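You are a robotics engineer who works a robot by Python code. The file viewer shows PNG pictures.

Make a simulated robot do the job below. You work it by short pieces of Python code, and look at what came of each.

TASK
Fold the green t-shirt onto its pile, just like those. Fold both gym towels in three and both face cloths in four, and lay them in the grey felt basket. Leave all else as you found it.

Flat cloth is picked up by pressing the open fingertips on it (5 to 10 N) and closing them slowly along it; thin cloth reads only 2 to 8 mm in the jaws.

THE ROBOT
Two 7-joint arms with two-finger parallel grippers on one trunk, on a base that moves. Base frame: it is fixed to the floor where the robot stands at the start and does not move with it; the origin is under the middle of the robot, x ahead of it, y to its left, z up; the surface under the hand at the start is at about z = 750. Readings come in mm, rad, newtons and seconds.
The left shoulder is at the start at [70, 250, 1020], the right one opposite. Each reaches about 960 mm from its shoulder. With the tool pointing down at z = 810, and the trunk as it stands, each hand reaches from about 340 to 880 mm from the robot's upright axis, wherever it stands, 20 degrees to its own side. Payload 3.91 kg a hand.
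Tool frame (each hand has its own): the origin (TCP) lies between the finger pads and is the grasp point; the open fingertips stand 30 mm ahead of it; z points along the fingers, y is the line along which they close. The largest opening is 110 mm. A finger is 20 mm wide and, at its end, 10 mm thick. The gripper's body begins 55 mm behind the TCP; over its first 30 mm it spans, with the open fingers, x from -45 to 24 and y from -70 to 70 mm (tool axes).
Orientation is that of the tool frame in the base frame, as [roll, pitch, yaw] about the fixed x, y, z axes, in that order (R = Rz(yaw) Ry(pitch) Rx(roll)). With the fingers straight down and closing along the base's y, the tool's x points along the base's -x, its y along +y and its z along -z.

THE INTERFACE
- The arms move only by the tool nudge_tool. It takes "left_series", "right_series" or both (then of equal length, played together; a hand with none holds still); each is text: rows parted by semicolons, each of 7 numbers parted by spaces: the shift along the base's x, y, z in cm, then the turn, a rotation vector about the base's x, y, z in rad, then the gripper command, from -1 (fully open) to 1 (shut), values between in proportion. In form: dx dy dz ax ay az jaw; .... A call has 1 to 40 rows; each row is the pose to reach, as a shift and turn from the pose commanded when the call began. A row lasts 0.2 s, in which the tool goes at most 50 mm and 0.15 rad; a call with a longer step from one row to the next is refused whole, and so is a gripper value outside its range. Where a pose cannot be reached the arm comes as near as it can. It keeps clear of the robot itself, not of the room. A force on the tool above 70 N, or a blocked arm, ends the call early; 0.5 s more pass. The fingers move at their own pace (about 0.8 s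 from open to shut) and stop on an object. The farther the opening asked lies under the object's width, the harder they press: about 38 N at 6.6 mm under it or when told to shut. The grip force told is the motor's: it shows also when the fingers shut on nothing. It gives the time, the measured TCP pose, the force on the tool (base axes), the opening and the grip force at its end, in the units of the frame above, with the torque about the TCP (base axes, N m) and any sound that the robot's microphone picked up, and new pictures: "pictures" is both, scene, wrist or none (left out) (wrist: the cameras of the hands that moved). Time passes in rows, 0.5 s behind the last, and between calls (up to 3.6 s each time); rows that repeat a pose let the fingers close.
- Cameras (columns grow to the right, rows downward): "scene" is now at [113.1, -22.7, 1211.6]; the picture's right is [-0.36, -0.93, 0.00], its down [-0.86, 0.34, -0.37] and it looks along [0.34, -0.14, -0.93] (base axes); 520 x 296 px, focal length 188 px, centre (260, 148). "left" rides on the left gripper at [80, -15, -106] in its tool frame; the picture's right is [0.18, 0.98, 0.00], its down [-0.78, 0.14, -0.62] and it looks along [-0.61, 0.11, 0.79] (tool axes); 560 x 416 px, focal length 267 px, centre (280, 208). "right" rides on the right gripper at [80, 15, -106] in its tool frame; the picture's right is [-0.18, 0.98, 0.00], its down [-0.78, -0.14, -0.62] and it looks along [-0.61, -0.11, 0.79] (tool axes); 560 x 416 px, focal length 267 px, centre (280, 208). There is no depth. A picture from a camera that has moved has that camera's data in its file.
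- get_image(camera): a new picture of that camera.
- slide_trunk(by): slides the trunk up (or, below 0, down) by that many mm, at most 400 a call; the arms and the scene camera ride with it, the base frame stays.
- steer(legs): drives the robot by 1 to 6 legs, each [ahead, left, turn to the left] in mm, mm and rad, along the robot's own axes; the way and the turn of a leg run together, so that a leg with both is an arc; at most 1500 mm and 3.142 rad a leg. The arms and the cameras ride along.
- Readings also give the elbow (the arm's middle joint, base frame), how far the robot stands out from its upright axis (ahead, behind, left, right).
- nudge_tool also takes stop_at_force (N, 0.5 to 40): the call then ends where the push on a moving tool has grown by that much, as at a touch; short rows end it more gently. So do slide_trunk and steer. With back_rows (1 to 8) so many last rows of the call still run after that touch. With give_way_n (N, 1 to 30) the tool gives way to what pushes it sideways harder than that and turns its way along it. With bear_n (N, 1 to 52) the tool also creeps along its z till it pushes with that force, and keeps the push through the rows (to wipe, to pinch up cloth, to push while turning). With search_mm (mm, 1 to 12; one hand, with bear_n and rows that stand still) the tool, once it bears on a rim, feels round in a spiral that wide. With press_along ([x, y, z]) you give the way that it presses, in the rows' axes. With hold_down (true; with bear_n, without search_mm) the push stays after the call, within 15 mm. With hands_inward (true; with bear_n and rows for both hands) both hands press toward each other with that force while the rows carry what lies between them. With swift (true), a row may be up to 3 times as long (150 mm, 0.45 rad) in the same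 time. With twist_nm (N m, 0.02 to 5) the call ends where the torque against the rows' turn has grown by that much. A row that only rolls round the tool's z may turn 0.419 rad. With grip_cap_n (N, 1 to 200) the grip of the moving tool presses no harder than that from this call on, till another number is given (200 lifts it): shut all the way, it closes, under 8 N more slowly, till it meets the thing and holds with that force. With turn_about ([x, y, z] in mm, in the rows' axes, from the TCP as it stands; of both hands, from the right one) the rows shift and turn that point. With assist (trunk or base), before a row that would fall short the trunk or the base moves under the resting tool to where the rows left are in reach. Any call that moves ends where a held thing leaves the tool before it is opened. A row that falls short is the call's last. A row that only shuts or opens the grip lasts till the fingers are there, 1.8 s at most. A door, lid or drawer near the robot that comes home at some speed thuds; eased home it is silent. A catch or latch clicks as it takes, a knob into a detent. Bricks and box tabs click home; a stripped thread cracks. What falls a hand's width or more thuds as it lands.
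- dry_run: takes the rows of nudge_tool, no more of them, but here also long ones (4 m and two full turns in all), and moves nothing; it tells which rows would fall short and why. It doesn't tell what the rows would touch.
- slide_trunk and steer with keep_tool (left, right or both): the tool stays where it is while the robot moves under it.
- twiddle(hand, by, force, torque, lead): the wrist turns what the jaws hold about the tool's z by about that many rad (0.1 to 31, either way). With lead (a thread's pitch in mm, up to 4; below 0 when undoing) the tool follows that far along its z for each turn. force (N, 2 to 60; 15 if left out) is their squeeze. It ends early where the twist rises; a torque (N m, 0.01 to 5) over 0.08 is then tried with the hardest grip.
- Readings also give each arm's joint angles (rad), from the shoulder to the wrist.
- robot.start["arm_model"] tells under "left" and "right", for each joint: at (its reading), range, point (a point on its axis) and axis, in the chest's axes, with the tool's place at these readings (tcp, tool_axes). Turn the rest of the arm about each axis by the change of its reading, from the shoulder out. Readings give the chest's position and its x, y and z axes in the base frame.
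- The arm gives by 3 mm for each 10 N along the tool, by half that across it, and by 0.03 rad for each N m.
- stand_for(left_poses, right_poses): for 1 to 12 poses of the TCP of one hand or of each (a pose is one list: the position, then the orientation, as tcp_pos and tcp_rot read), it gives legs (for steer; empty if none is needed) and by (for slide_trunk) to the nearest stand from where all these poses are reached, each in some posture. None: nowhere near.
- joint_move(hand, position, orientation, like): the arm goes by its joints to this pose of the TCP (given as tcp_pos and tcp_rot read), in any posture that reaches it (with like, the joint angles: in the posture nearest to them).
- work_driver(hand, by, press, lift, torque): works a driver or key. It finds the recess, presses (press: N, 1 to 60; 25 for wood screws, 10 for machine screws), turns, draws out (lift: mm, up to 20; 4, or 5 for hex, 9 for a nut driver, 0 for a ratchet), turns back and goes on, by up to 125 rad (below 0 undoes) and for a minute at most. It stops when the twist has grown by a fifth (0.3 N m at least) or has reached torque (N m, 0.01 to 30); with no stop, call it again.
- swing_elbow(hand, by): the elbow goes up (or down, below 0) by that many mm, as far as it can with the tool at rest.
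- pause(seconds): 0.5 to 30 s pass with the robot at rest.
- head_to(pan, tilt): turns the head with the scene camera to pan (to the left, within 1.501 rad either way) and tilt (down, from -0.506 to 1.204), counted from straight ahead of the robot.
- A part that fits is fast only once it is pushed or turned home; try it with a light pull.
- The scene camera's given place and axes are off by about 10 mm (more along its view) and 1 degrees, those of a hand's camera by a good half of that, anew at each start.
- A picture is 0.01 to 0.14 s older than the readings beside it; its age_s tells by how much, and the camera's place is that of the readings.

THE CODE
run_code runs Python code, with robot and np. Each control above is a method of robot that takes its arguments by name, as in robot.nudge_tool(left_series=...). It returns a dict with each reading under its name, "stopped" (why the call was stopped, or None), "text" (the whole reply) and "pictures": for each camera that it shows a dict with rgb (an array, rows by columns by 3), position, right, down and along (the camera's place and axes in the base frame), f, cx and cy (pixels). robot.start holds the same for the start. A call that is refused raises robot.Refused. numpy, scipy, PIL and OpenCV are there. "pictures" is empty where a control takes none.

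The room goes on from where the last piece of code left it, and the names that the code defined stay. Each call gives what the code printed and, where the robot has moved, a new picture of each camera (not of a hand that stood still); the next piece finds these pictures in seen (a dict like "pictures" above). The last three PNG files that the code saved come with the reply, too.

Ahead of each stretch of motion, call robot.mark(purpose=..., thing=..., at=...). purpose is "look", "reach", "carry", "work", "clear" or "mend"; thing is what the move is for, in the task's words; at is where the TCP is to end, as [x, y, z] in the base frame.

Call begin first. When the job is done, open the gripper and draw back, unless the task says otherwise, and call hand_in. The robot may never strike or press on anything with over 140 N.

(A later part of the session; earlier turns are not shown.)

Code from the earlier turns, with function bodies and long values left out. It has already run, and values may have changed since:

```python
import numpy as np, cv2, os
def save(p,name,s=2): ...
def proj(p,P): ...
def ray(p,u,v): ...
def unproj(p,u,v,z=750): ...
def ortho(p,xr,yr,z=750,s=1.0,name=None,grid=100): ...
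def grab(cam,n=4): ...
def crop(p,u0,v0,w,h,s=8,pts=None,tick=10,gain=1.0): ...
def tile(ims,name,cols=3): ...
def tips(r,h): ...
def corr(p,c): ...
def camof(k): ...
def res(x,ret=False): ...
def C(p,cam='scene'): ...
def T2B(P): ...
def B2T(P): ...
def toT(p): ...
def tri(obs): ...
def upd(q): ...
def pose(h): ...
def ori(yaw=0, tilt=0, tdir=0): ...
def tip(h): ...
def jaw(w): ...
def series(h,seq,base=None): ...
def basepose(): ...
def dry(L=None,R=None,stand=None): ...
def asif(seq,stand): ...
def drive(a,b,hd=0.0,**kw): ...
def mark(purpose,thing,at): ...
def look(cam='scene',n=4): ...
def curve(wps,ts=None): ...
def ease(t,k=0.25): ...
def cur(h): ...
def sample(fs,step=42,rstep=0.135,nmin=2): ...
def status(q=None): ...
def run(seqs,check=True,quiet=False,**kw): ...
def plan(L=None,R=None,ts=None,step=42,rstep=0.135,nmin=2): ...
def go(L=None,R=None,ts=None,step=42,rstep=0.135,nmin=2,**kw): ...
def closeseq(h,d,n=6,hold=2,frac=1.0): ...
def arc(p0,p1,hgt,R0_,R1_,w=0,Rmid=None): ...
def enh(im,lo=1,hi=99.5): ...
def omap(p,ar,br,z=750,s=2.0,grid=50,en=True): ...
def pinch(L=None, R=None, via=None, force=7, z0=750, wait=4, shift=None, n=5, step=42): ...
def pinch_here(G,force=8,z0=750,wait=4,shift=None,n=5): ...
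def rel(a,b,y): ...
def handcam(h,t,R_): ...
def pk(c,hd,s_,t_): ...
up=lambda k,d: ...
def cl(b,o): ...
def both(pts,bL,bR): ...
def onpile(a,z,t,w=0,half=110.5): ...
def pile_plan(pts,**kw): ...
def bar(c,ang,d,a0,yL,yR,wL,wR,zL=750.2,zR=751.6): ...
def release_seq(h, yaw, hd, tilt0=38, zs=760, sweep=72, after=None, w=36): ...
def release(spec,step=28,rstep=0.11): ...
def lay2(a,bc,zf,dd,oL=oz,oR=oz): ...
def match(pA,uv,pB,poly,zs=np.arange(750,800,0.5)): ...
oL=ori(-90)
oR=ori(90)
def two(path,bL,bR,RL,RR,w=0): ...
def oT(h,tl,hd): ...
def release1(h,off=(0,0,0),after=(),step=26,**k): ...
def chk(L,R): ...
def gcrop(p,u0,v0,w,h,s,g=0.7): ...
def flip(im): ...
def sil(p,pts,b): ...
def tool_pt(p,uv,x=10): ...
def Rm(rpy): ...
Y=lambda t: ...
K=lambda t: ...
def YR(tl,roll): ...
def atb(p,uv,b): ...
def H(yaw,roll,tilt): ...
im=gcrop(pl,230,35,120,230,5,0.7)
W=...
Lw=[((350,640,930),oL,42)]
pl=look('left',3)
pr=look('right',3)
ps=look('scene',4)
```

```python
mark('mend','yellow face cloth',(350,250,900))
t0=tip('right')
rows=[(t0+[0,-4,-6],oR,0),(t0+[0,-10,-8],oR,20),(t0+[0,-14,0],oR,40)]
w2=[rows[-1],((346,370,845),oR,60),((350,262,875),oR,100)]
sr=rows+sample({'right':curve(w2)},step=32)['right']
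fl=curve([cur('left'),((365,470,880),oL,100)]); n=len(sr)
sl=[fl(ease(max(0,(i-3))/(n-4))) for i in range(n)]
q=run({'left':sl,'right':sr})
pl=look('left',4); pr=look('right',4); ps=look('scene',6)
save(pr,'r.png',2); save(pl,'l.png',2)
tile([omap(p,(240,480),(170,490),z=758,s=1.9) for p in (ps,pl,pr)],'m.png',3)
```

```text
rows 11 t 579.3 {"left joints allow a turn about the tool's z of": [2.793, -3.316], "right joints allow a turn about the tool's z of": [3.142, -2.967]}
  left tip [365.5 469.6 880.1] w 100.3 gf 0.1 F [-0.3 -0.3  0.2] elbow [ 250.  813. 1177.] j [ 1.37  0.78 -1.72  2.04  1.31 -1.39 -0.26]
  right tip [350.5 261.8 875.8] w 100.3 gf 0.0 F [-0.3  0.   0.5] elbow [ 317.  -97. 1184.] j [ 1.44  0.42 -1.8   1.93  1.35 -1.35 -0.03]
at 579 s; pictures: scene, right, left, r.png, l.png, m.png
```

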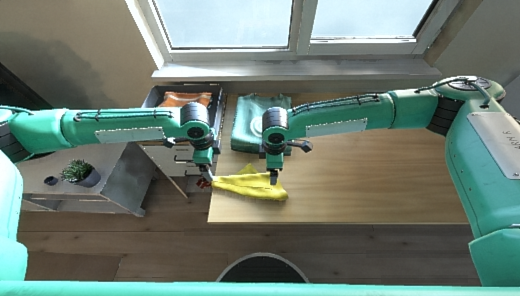

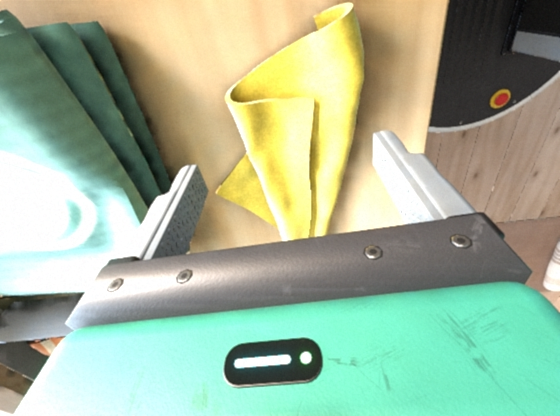

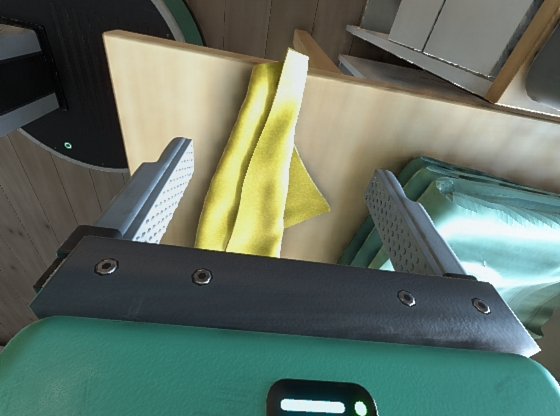

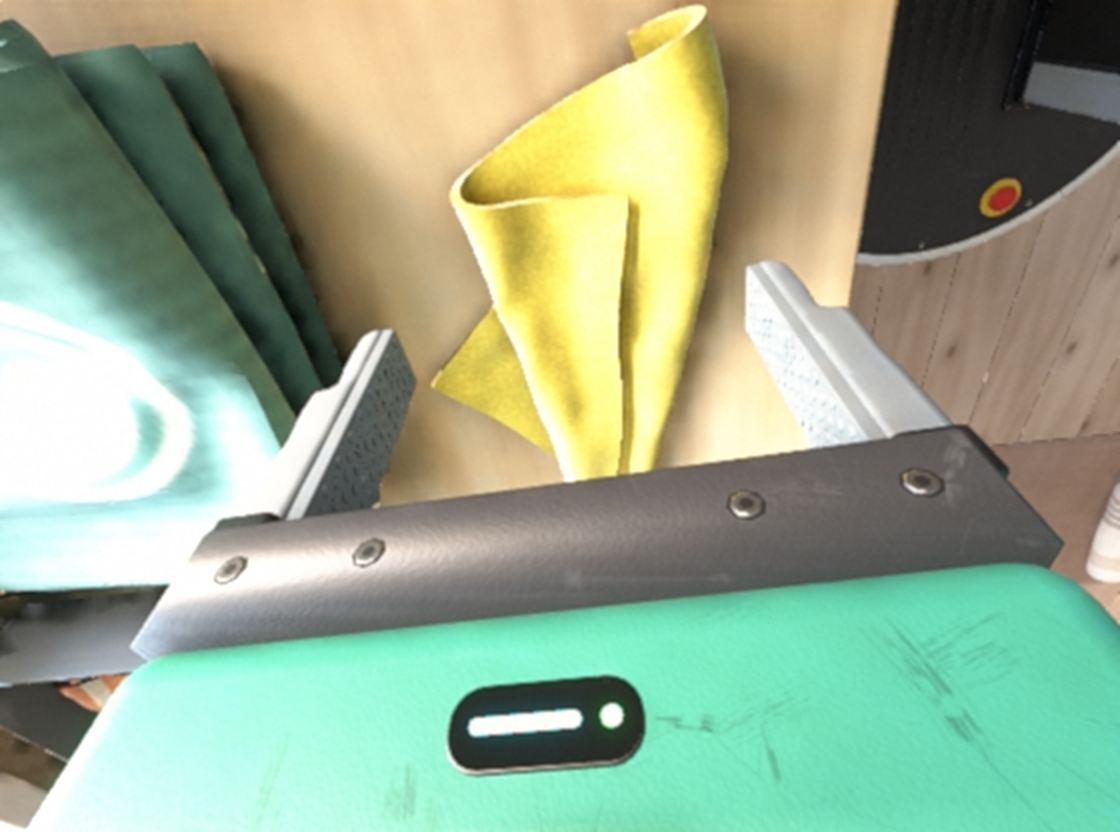

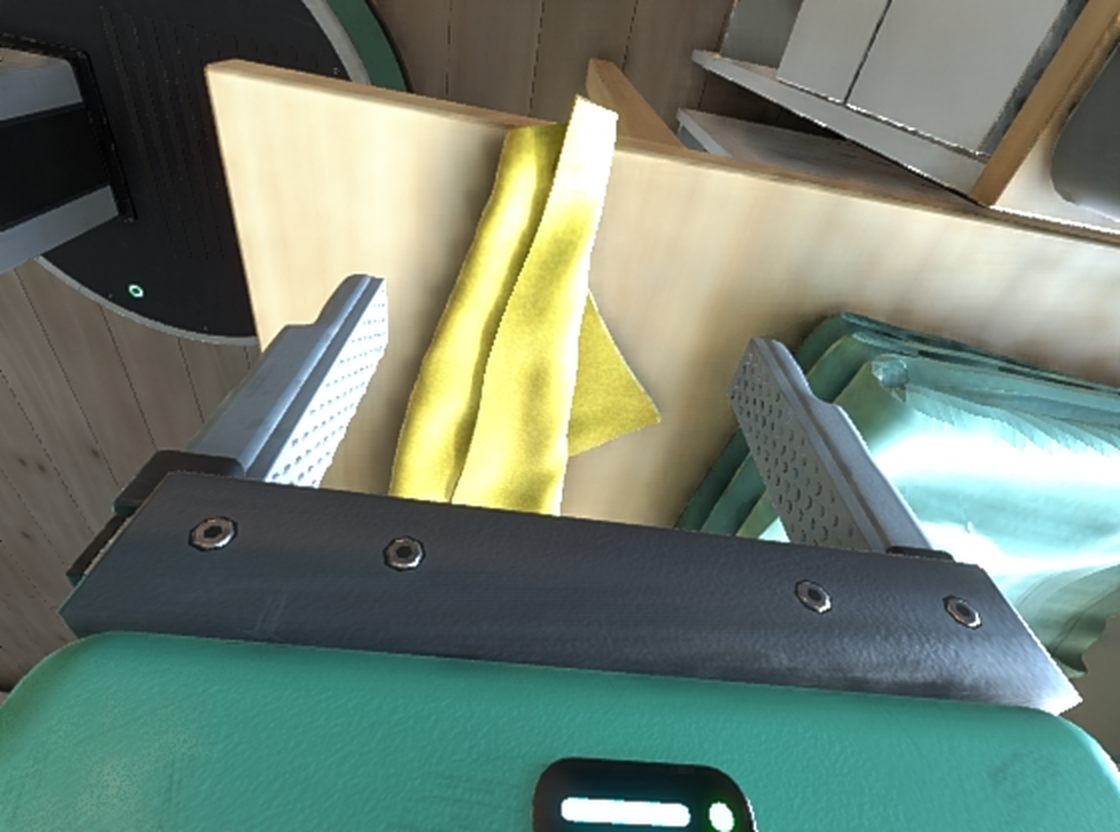

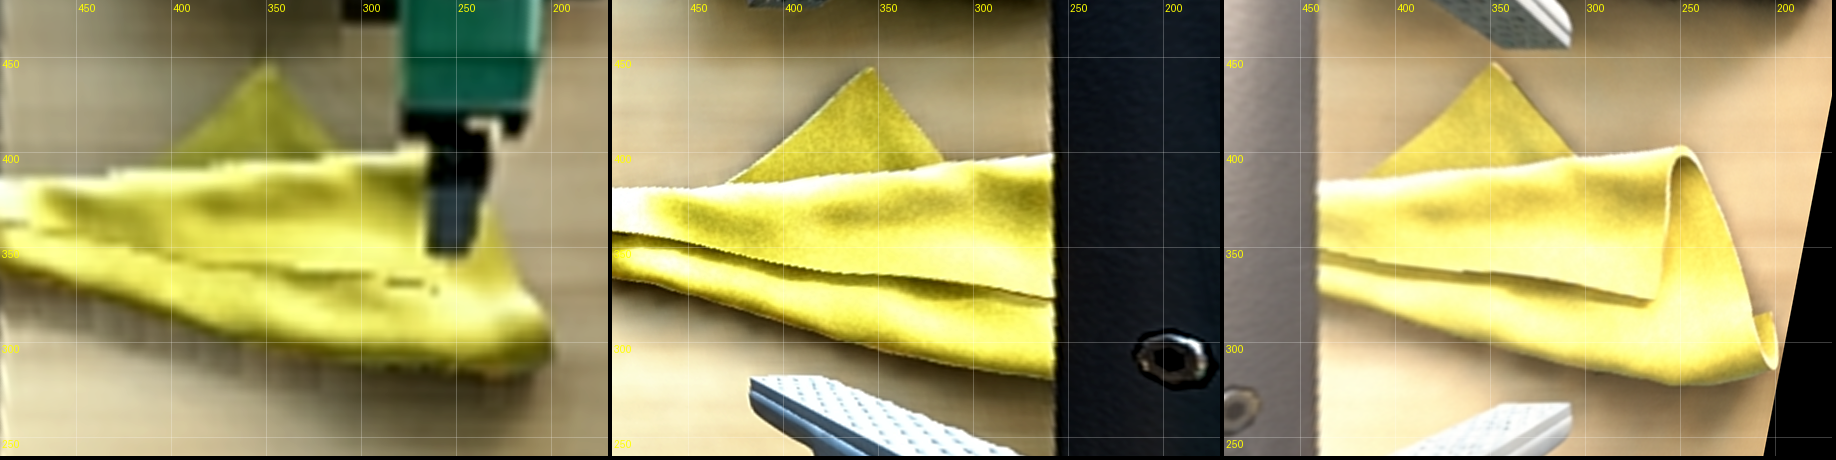

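```python
pl=look('left',8); ps=look('scene',8)
tile([gcrop(pl,235,35,90,110,7,1.2),gcrop(ps,200,168,40,36,20,1.0)],'z.png',2)
for uv in [(288,48),(309,56),(282,63),(254,64),(330,211)]: print(uv,[np.round(unproj(pl,*uv,z)).tolist() for z in (753,765,780)])
print(pl['position'])
```

```text
(288, 48) [[361.0, 512.0, 753.0], [361.0, 513.0, 765.0], [360.0, 515.0, 780.0]]
(309, 56) [[380.0, 509.0, 753.0], [379.0, 511.0, 765.0], [377.0, 513.0, 780.0]]
(282, 63) [[358.0, 500.0, 753.0], [358.0, 502.0, 765.0], [357.0, 504.0, 780.0]]
(254, 64) [[334.0, 495.0, 753.0], [335.0, 497.0, 765.0], [336.0, 500.0, 780.0]]
(330, 211) [[447.0, 350.0, 753.0], [442.0, 358.0, 765.0], [436.0, 370.0, 780.0]]
[ 349.886  542.677 1011.742]
at 579 s; pictures: z.png
```

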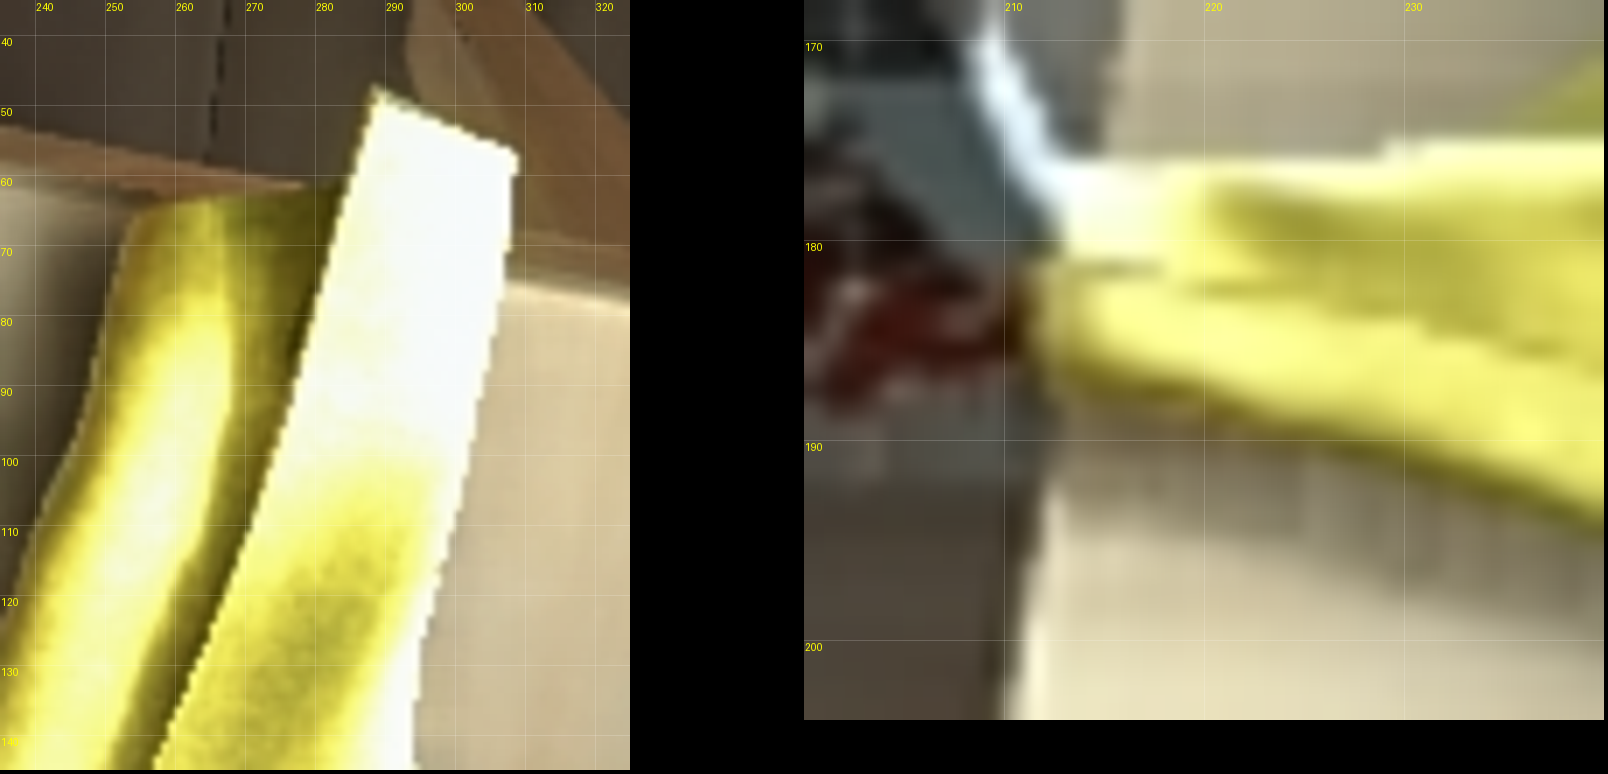

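```python
oA=ori(128)
mark('mend','yellow face cloth',(418,344,780))
q=go(L=[((350,560,900),oL,60)],R=[((420,340,810),ori(122),42),((426,350,770),oA,40),((424,349,758),oA,40),((419,345,758),oA,40)],step=28,quiet=True)
print(q['stopped'])
pr=look('right',3)
tile([omap(pr,(370,470),(290,410),z=754,s=6,grid=20)],'z.png',1)
status()
```

```text
None
  left tip [349.4 559.8 900.3] w 60.9 gf 0.0 F [-0.  -0.4 -0.2] elbow [ 178.  880. 1199.] j [ 1.41  1.03 -1.72  2.13  1.34 -1.38 -0.42]
  right tip [419.  344.5 757.9] w 39.4 gf 0.0 F [-0.3  0.   0.1] elbow [ 330.   14. 1125.] j [ 1.3   0.13 -1.9   1.43  1.33 -1.18 -0.85]
at 582 s; pictures: scene, right, left, z.png
```

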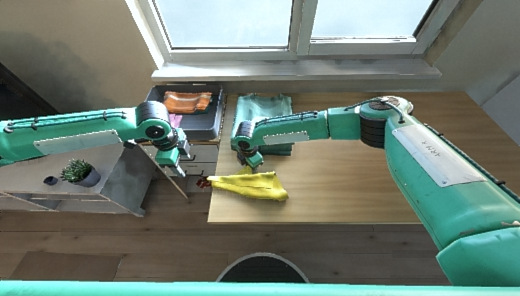

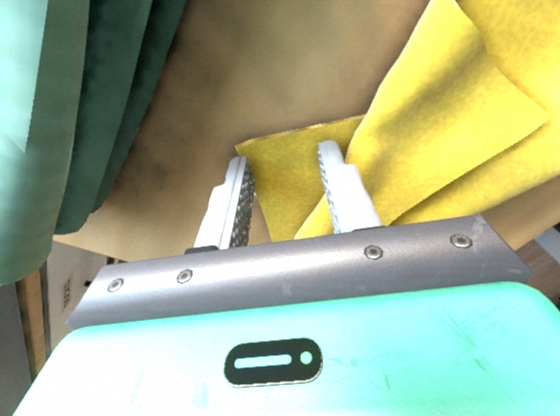

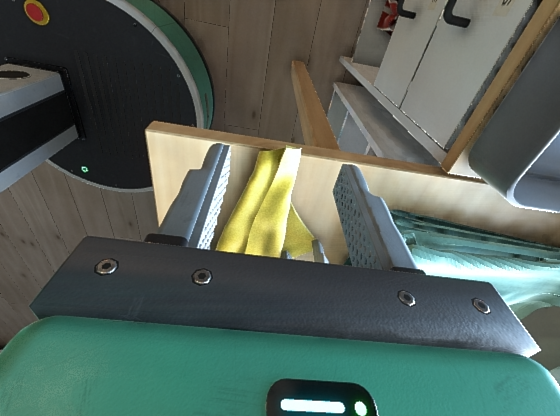

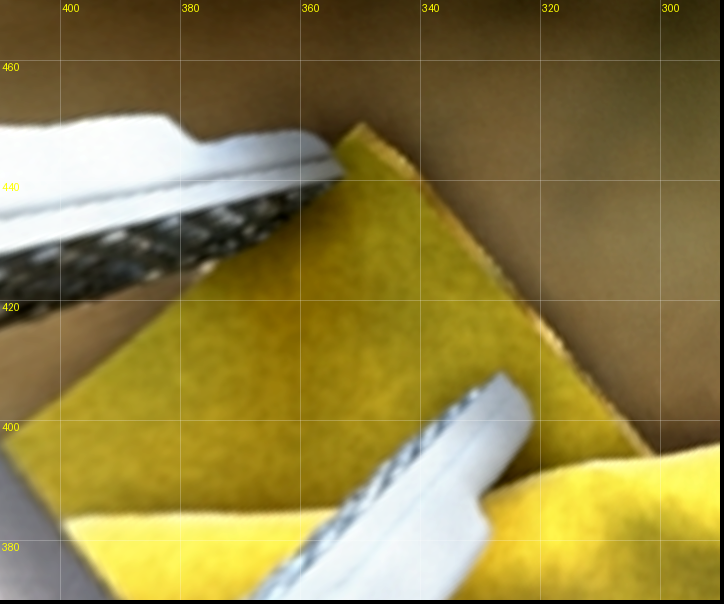

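```python
run({'right':[((417.5,342.8,758),oA,40)]},quiet=True)
q=pinch_here({'right':(417.5,342.8,oA,40)},force=8,z0=750,wait=3)
if q['right_opening']>2.5 if 'right_opening' in q else True:
    W=[((410,338,830),oA,0),((375,290,980),ori(112),0),((360,240,1140),ori(90,12,0),0)]
    mark('mend','yellow face cloth',(354,240,1170))
    q=go(L=[((355,540,950),ori(-90,15,-90),80),((360,520,1000),ori(-90,35,-90),100),((365,490,1030),ori(-90,50,-90),104)],R=W,step=34)
    upd(robot.pause(seconds=1.0))
pl=look('left',2); pr=look('right',2); ps=look('scene',2)
tile([gcrop(pl,190,0,200,260,3,0.7),gcrop(pr,180,0,200,260,3,0.7),gcrop(ps,245,85,70,90,9,0.7)],'z.png',3)
```

```text
rows 12 t 590.4 {'left_mean force': [0.17, -0.02, -0.66], 'right_mean force': [0.31, -0.37, 8.24], "right joints allow a turn about the tool's z of": [4.538, -2.094]}
  left tip [349.4 560.2 900.3] w 60.9 gf 0.0 F [ 0.1 -0.  -0.6] elbow [ 178.  880. 1199.] j [ 1.41  1.03 -1.72  2.13  1.34 -1.37 -0.42]
  right tip [418.1 342.4 751.4] w 6.5 gf 9.8 F [ 1.  -0.6  7.7] elbow [ 329.   11. 1119.] j [ 1.28  0.14 -1.9   1.42  1.32 -1.18 -0.86]
rows 17 t 594.3 {"left joints allow a turn about the tool's z of": [2.094, -4.363], "right joints allow a turn about the tool's z of": [2.967, -2.967]}
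  left tip [ 365.8  490.4 1030.3] w 103.0 gf 0.0 F [-0.7  0.4  0.4] elbow [ 102.  921. 1204.] j [ 1.32  1.24 -1.46  2.08  2.13 -0.9  -0.99]
  right tip [ 359.7  239.8 1136.7] w 5.1 gf 5.4 F [-0.  -0.4 -0.2] elbow [ 290. -131. 1341.] j [ 1.86  0.51 -1.55  2.09  1.65 -1.59 -0.  ]
at 596 s; pictures: scene, right, left, z.png
```

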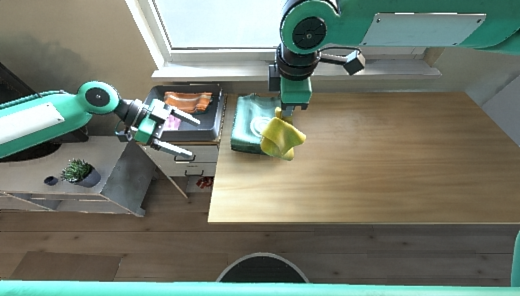

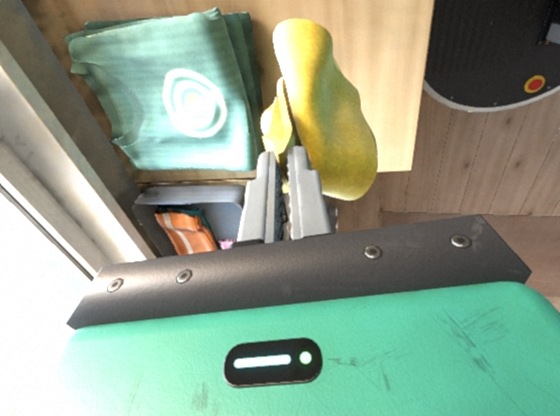

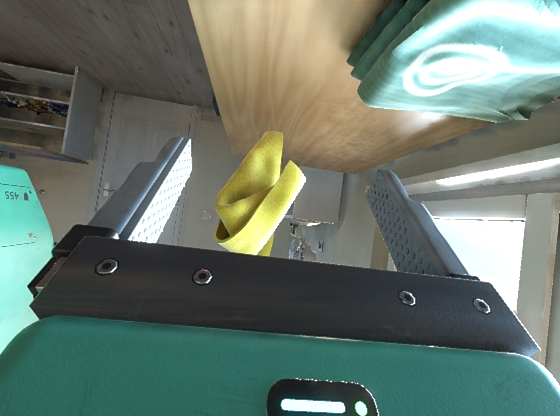

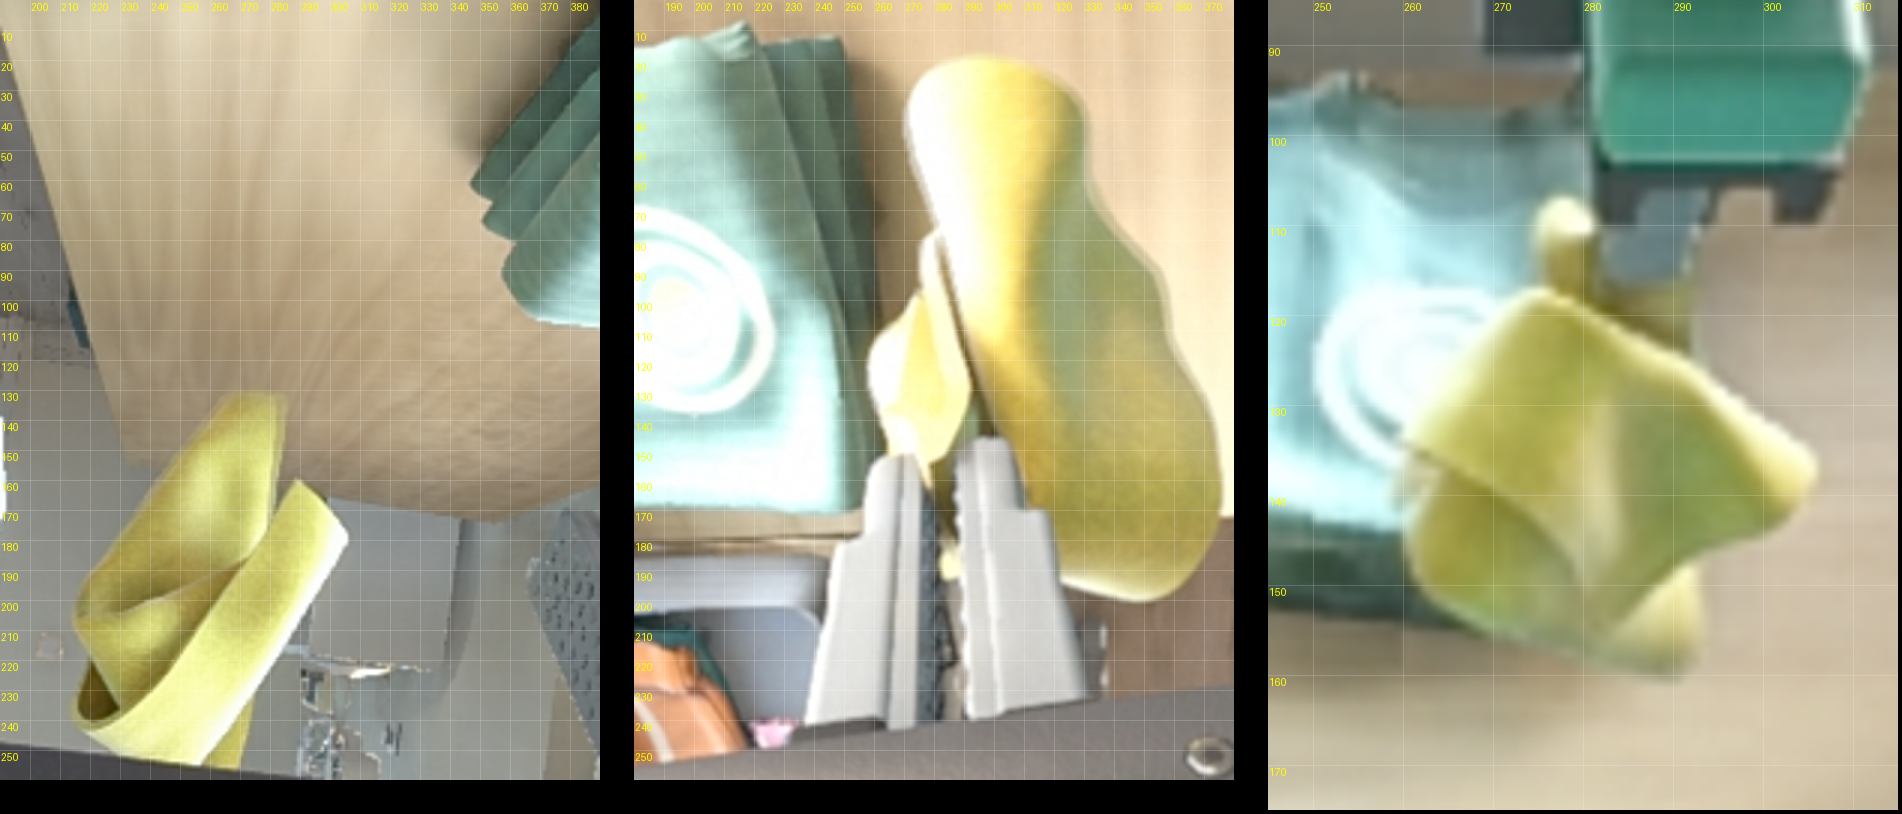

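```python
mark('mend','yellow face cloth',(354,240,1170))
t0=tip('right'); Rr=pose('right')[1]
rows=[(t0+[0,0,dz],Rr,0) for dz in (60,60,-80,60,-80,60,-80,60,20,0,0)]
q=run({'right':rows},swift=True)
upd(robot.pause(seconds=1.0))
pl=look('left',1); pr=look('right',1); ps=look('scene',2)
tile([gcrop(pl,190,0,200,260,3,0.7),gcrop(pr,180,0,200,260,3,0.7),gcrop(ps,245,85,70,90,9,0.7)],'z.png',3)
```

```text
rows 11 t 599.4 {"right joints allow a turn about the tool's z of": [2.967, -2.967]}
  left tip [ 365.8  490.9 1030.2] w 103.0 gf 0.1 F [-0.3  0.2  0.6] elbow [ 101.  921. 1203.] j [ 1.31  1.24 -1.46  2.08  2.14 -0.9  -1.  ]
  right tip [ 359.5  239.7 1136.5] w 5.1 gf 5.7 F [ 0.1 -0.1  0.2] elbow [ 290. -131. 1343.] j [ 1.87  0.51 -1.56  2.09  1.66 -1.58  0.  ]
at 601 s; pictures: scene, z.png
```

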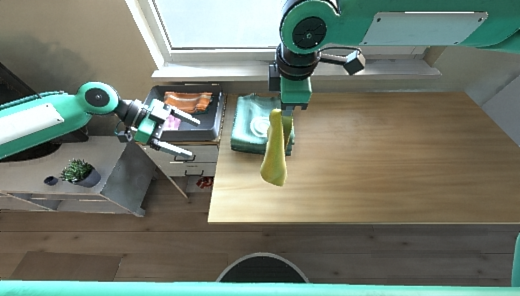

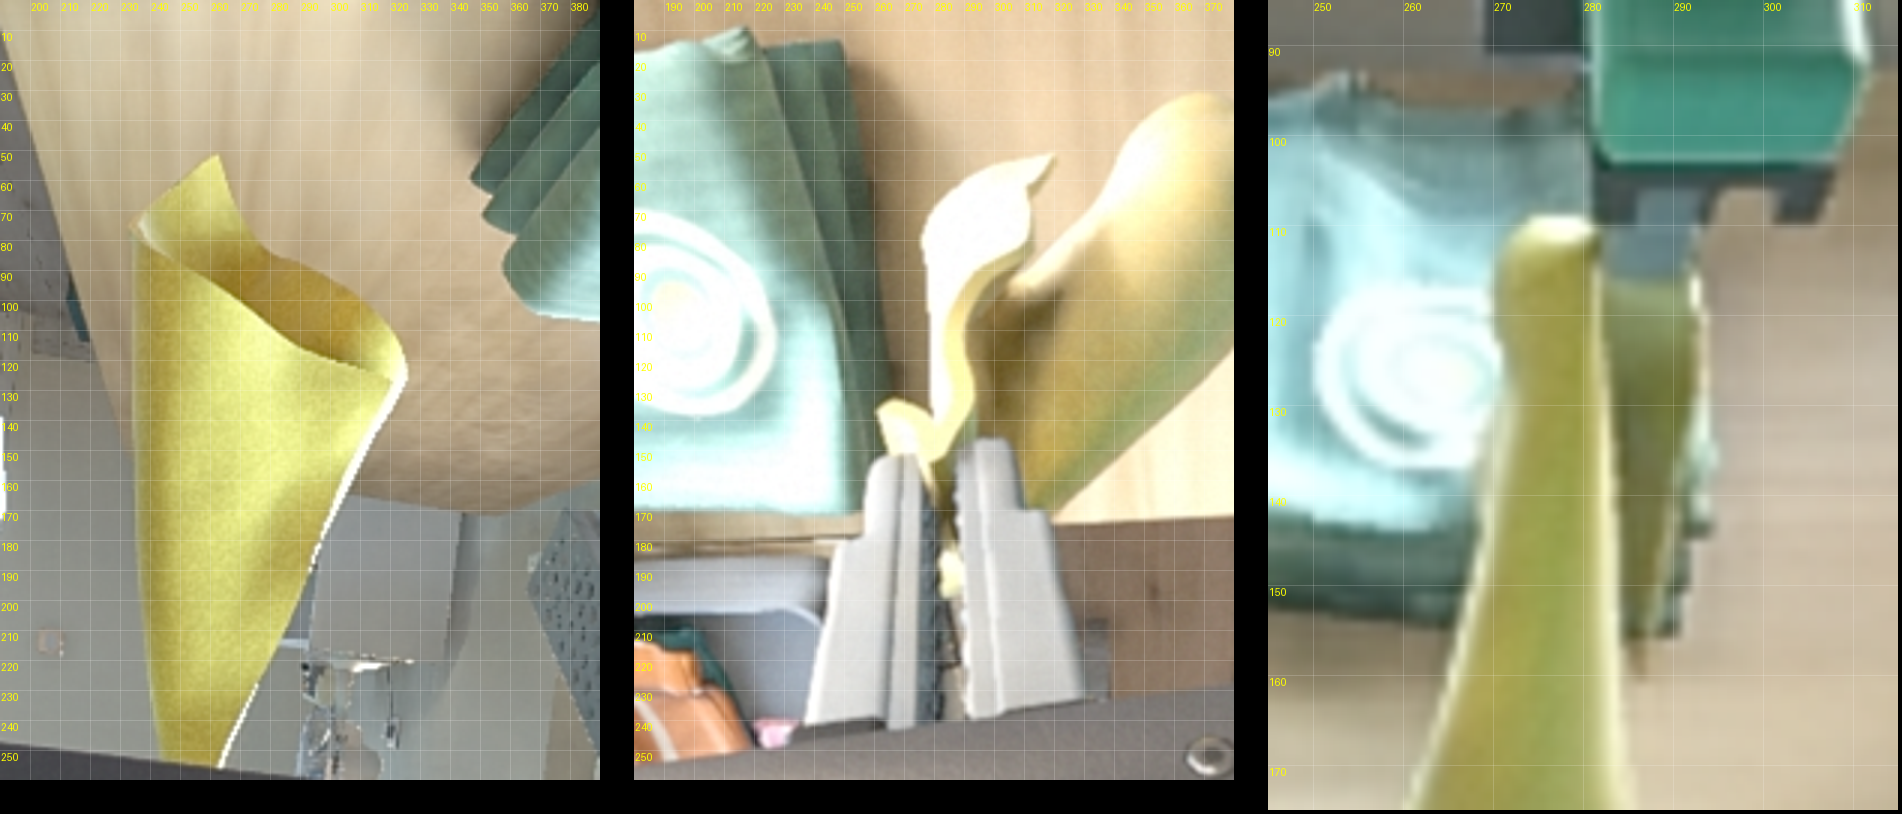

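```python
pl=look('left',4); pr=look('right',4); ps=look('scene',4)
tile([gcrop(pl,210,30,140,230,4,0.7),gcrop(pr,240,0,190,230,4,1.1),gcrop(ps,250,100,52,92,10,0.7)],'z.png',3)
print(pl['position'])
for uv in [(321,126),(262,52),(234,78),(295,185)]: print(uv,[atb(pl,uv,b).tolist() for b in (230,260,290,320)])
print(tri([(pr,(320,52)),(ps,(285.5,160))]))
```

```text
[ 348.703  638.383 1057.181]
(321, 126) [[442.0, 230.0, 907.0], [435.0, 260.0, 918.0], [428.0, 290.0, 929.0], [422.0, 320.0, 940.0]]
(262, 52) [[334.0, 230.0, 809.0], [335.0, 260.0, 828.0], [337.0, 290.0, 846.0], [338.0, 320.0, 864.0]]
(234, 78) [[298.0, 230.0, 858.0], [302.0, 260.0, 873.0], [306.0, 290.0, 887.0], [309.0, 320.0, 902.0]]
(295, 185) [[414.0, 230.0, 1005.0], [409.0, 260.0, 1009.0], [404.0, 290.0, 1013.0], [400.0, 320.0, 1017.0]]
(array([358.895, 220.254, 920.967]), [[-0.2, 0.6], [0.2, 0.1]])
at 607 s; pictures: none, as the robot has not moved
```

```python
tile([gcrop(pl,210,30,130,230,4,0.7),gcrop(pr,240,0,180,230,4,1.1),gcrop(ps,250,100,50,92,10,0.7)],'y1.png',3)
```

```text
at 607 s; pictures: none, as the robot has not moved
```

```python
tile([gcrop(pl,210,30,130,230,4,0.7),gcrop(pr,245,0,160,230,4,1.1),gcrop(ps,250,100,50,92,10,0.7)],'y1.png',3)
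```

```text
at 607 s; pictures: y1.png
```

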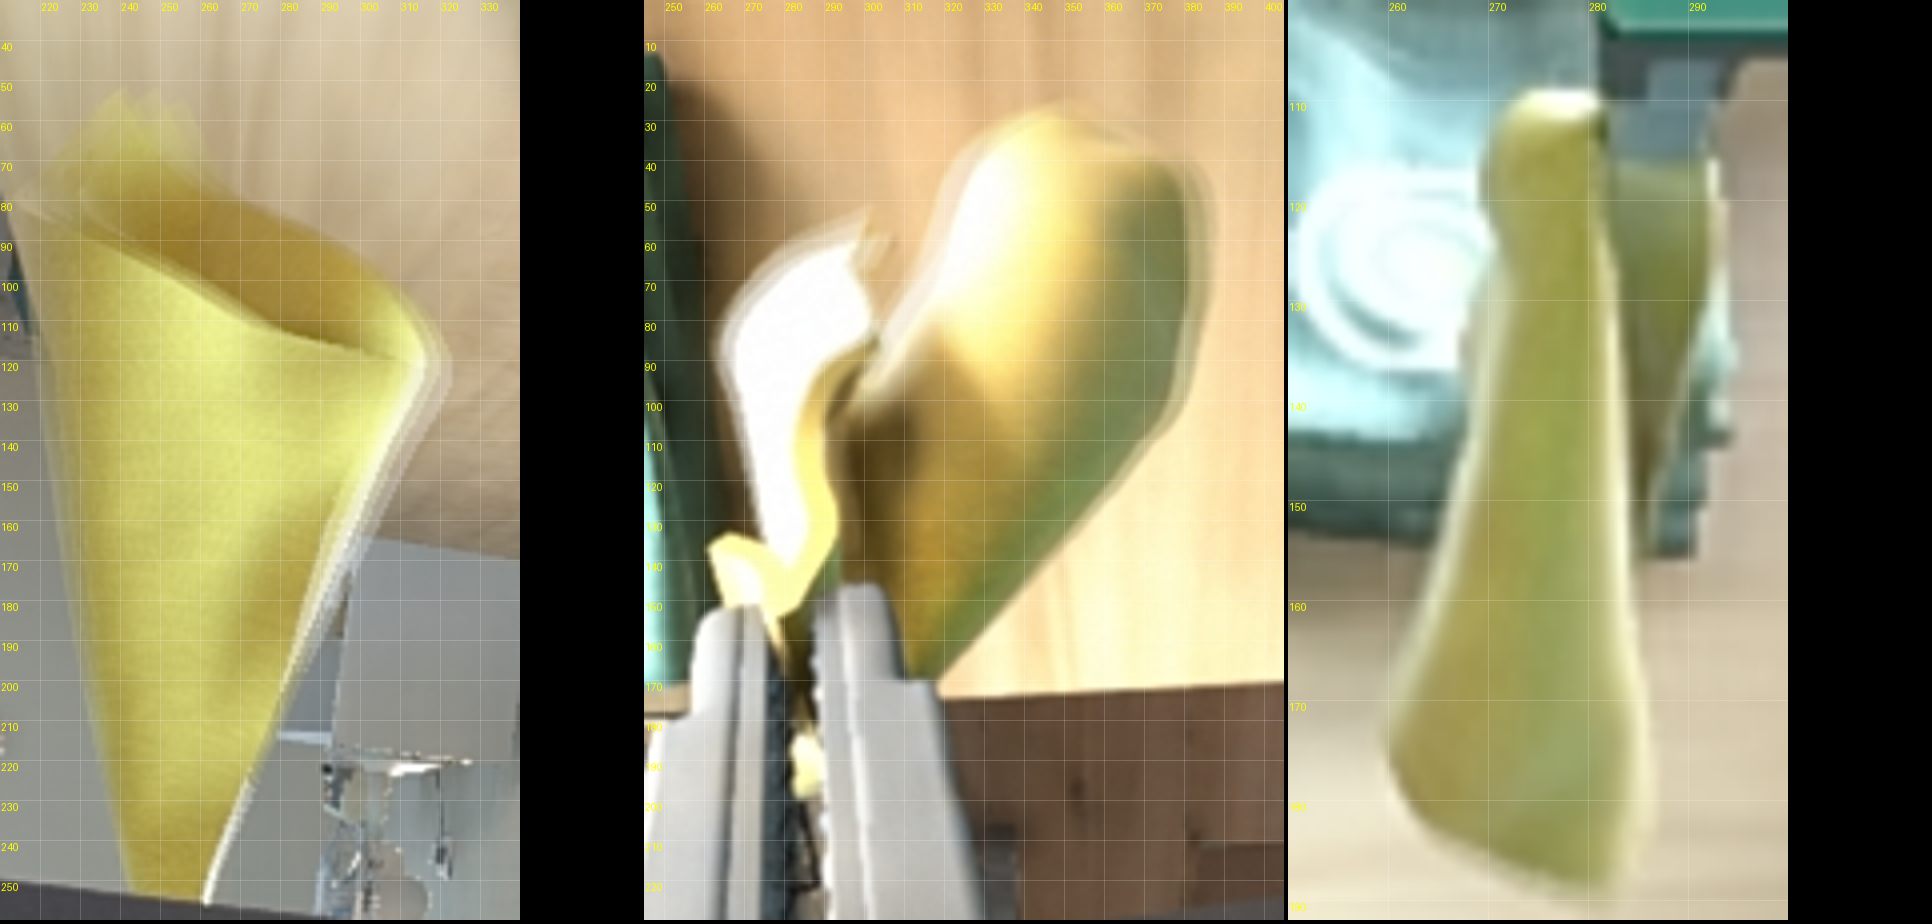

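```python
mark('mend','yellow face cloth',(320,490,960))
q=go(L=[((320,465,945),ori(-90,58,-90),80)],R=[((365,238,1130),ori(130,10,0),0),((372,232,1100),ori(170,8,0),0),((375,230,1062),ori(175,6,0),0)],step=14,rstep=0.11)
upd(robot.pause(seconds=1.0))
pl=look('left',2); pr=look('right',2); ps=look('scene',3)
tile([gcrop(pl,190,20,170,240,4,0.7),gcrop(ps,240,110,70,92,10,0.7)],'y1.png',2)
```

```text
rows 20 t 611.3 {"left joints allow a turn about the tool's z of": [1.745, -4.712], "right joints allow a turn about the tool's z of": [4.538, -1.396]}
  left tip [319.7 464.9 944.8] w 80.9 gf 0.0 F [-0.2  0.3  0.9] elbow [  85.  922. 1166.] j [ 1.05  1.24 -1.49  2.11  2.19 -0.66 -1.26]
  right tip [ 374.8  230.2 1061.9] w 5.1 gf 4.9 F [-0.3 -0.1  0.3] elbow [ 299. -139. 1281.] j [ 1.69  0.53 -1.58  2.03  1.58 -1.56 -1.57]
at 613 s; pictures: scene, right, left, y1.png
```

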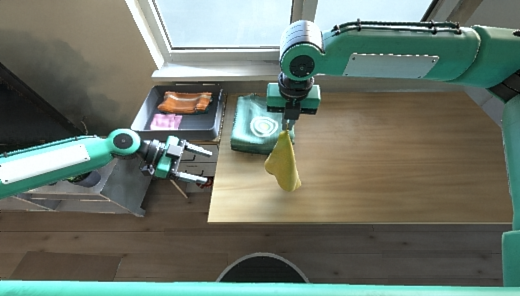

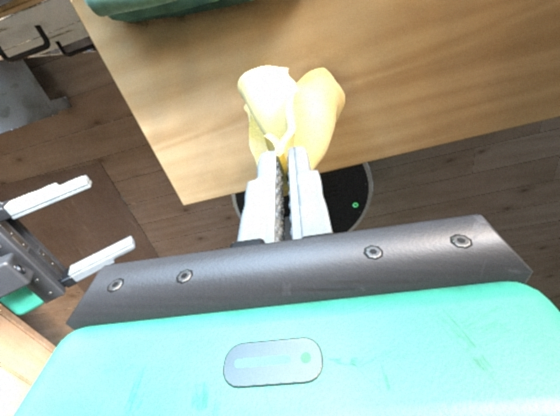

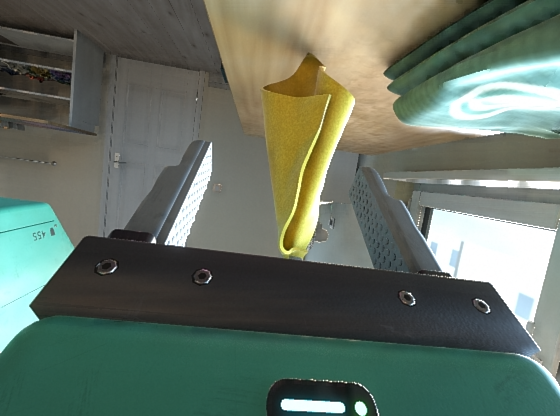

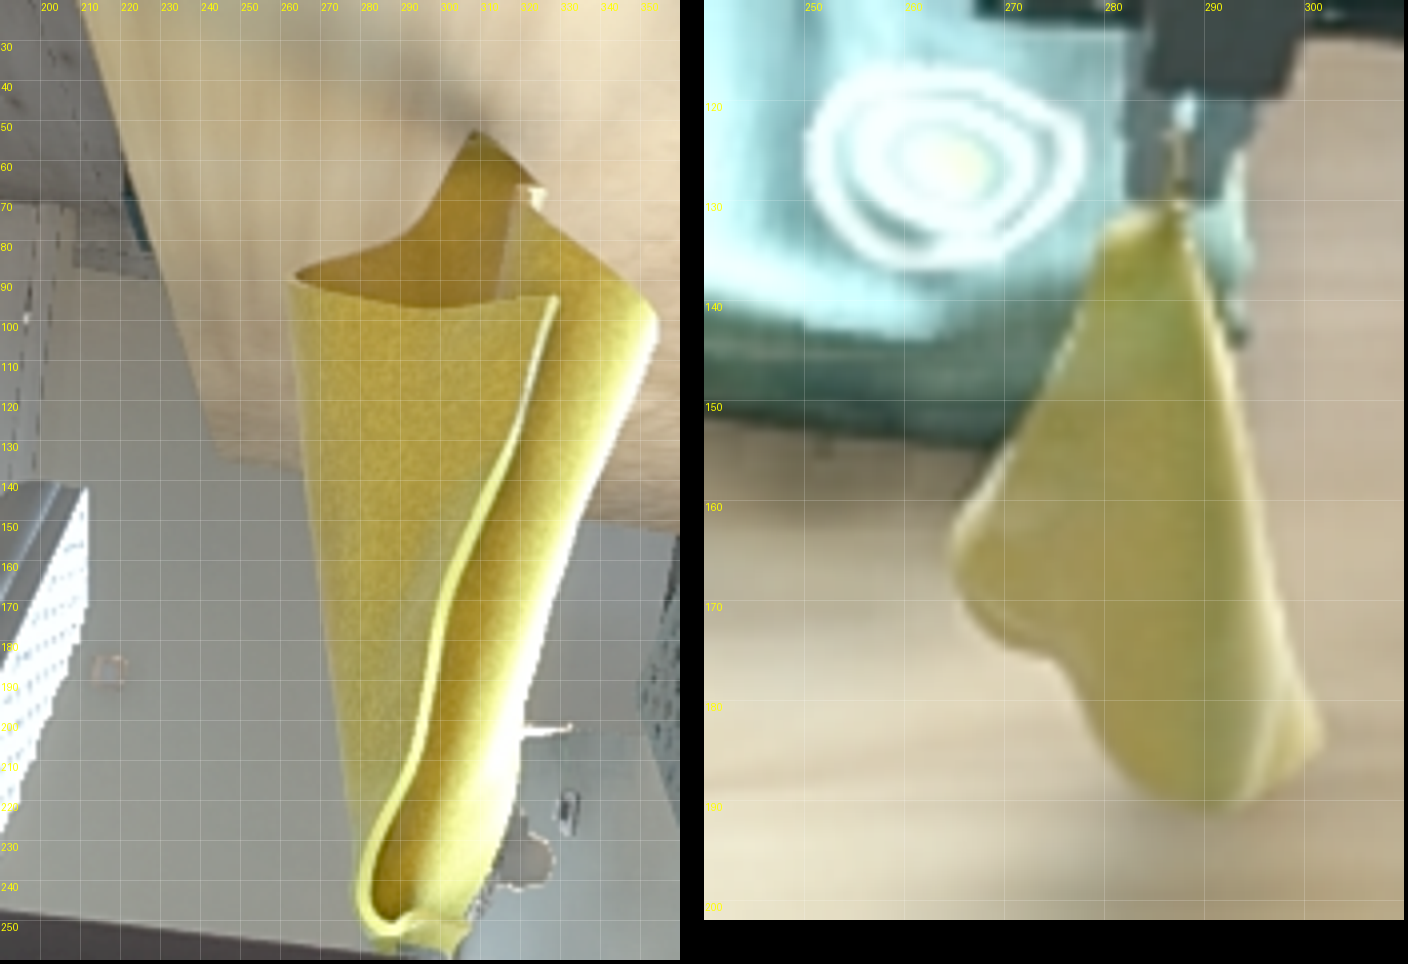

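```python
status()
```

```text
left tip [319.8 464.8 945. ] w 80.9 gf 0.1 F [-0.1  0.3  0.8] elbow [  85.  922. 1166.] j [ 1.05  1.24 -1.49  2.11  2.19 -0.66 -1.26]
  right tip [ 374.8  230.  1062.2] w 5.1 gf 5.3 F [-0.3 -0.1  0.2] elbow [ 299. -139. 1281.] j [ 1.69  0.53 -1.58  2.03  1.58 -1.56 -1.57]
at 613 s; pictures: none, as the robot has not moved
```

```python
pS=look('scene',6); pL=look('left',6); pR=look('right',6)
save(pS,'s.png',3); save(pL,'l.png',2); save(pR,'r.png',2)
for p in (pS,pL,pR): print(np.round(p['position']),np.round(p['along'],2),np.round(p['right'],2),np.round(p['down'],2))
```

```text
[  30.  299. 1446.] [ 0.58  0.01 -0.81] [-0.   -1.   -0.01] [-0.81  0.01 -0.58]
[304. 615. 952.] [ 0.11 -0.99  0.1 ] [ 0.98  0.09 -0.15] [0.14 0.11 0.98]
[ 435.  213. 1207.] [-0.51  0.17 -0.84] [-0.27 -0.96 -0.03] [-0.82  0.21  0.54]
at 613 s; pictures: s.png, l.png, r.png
```

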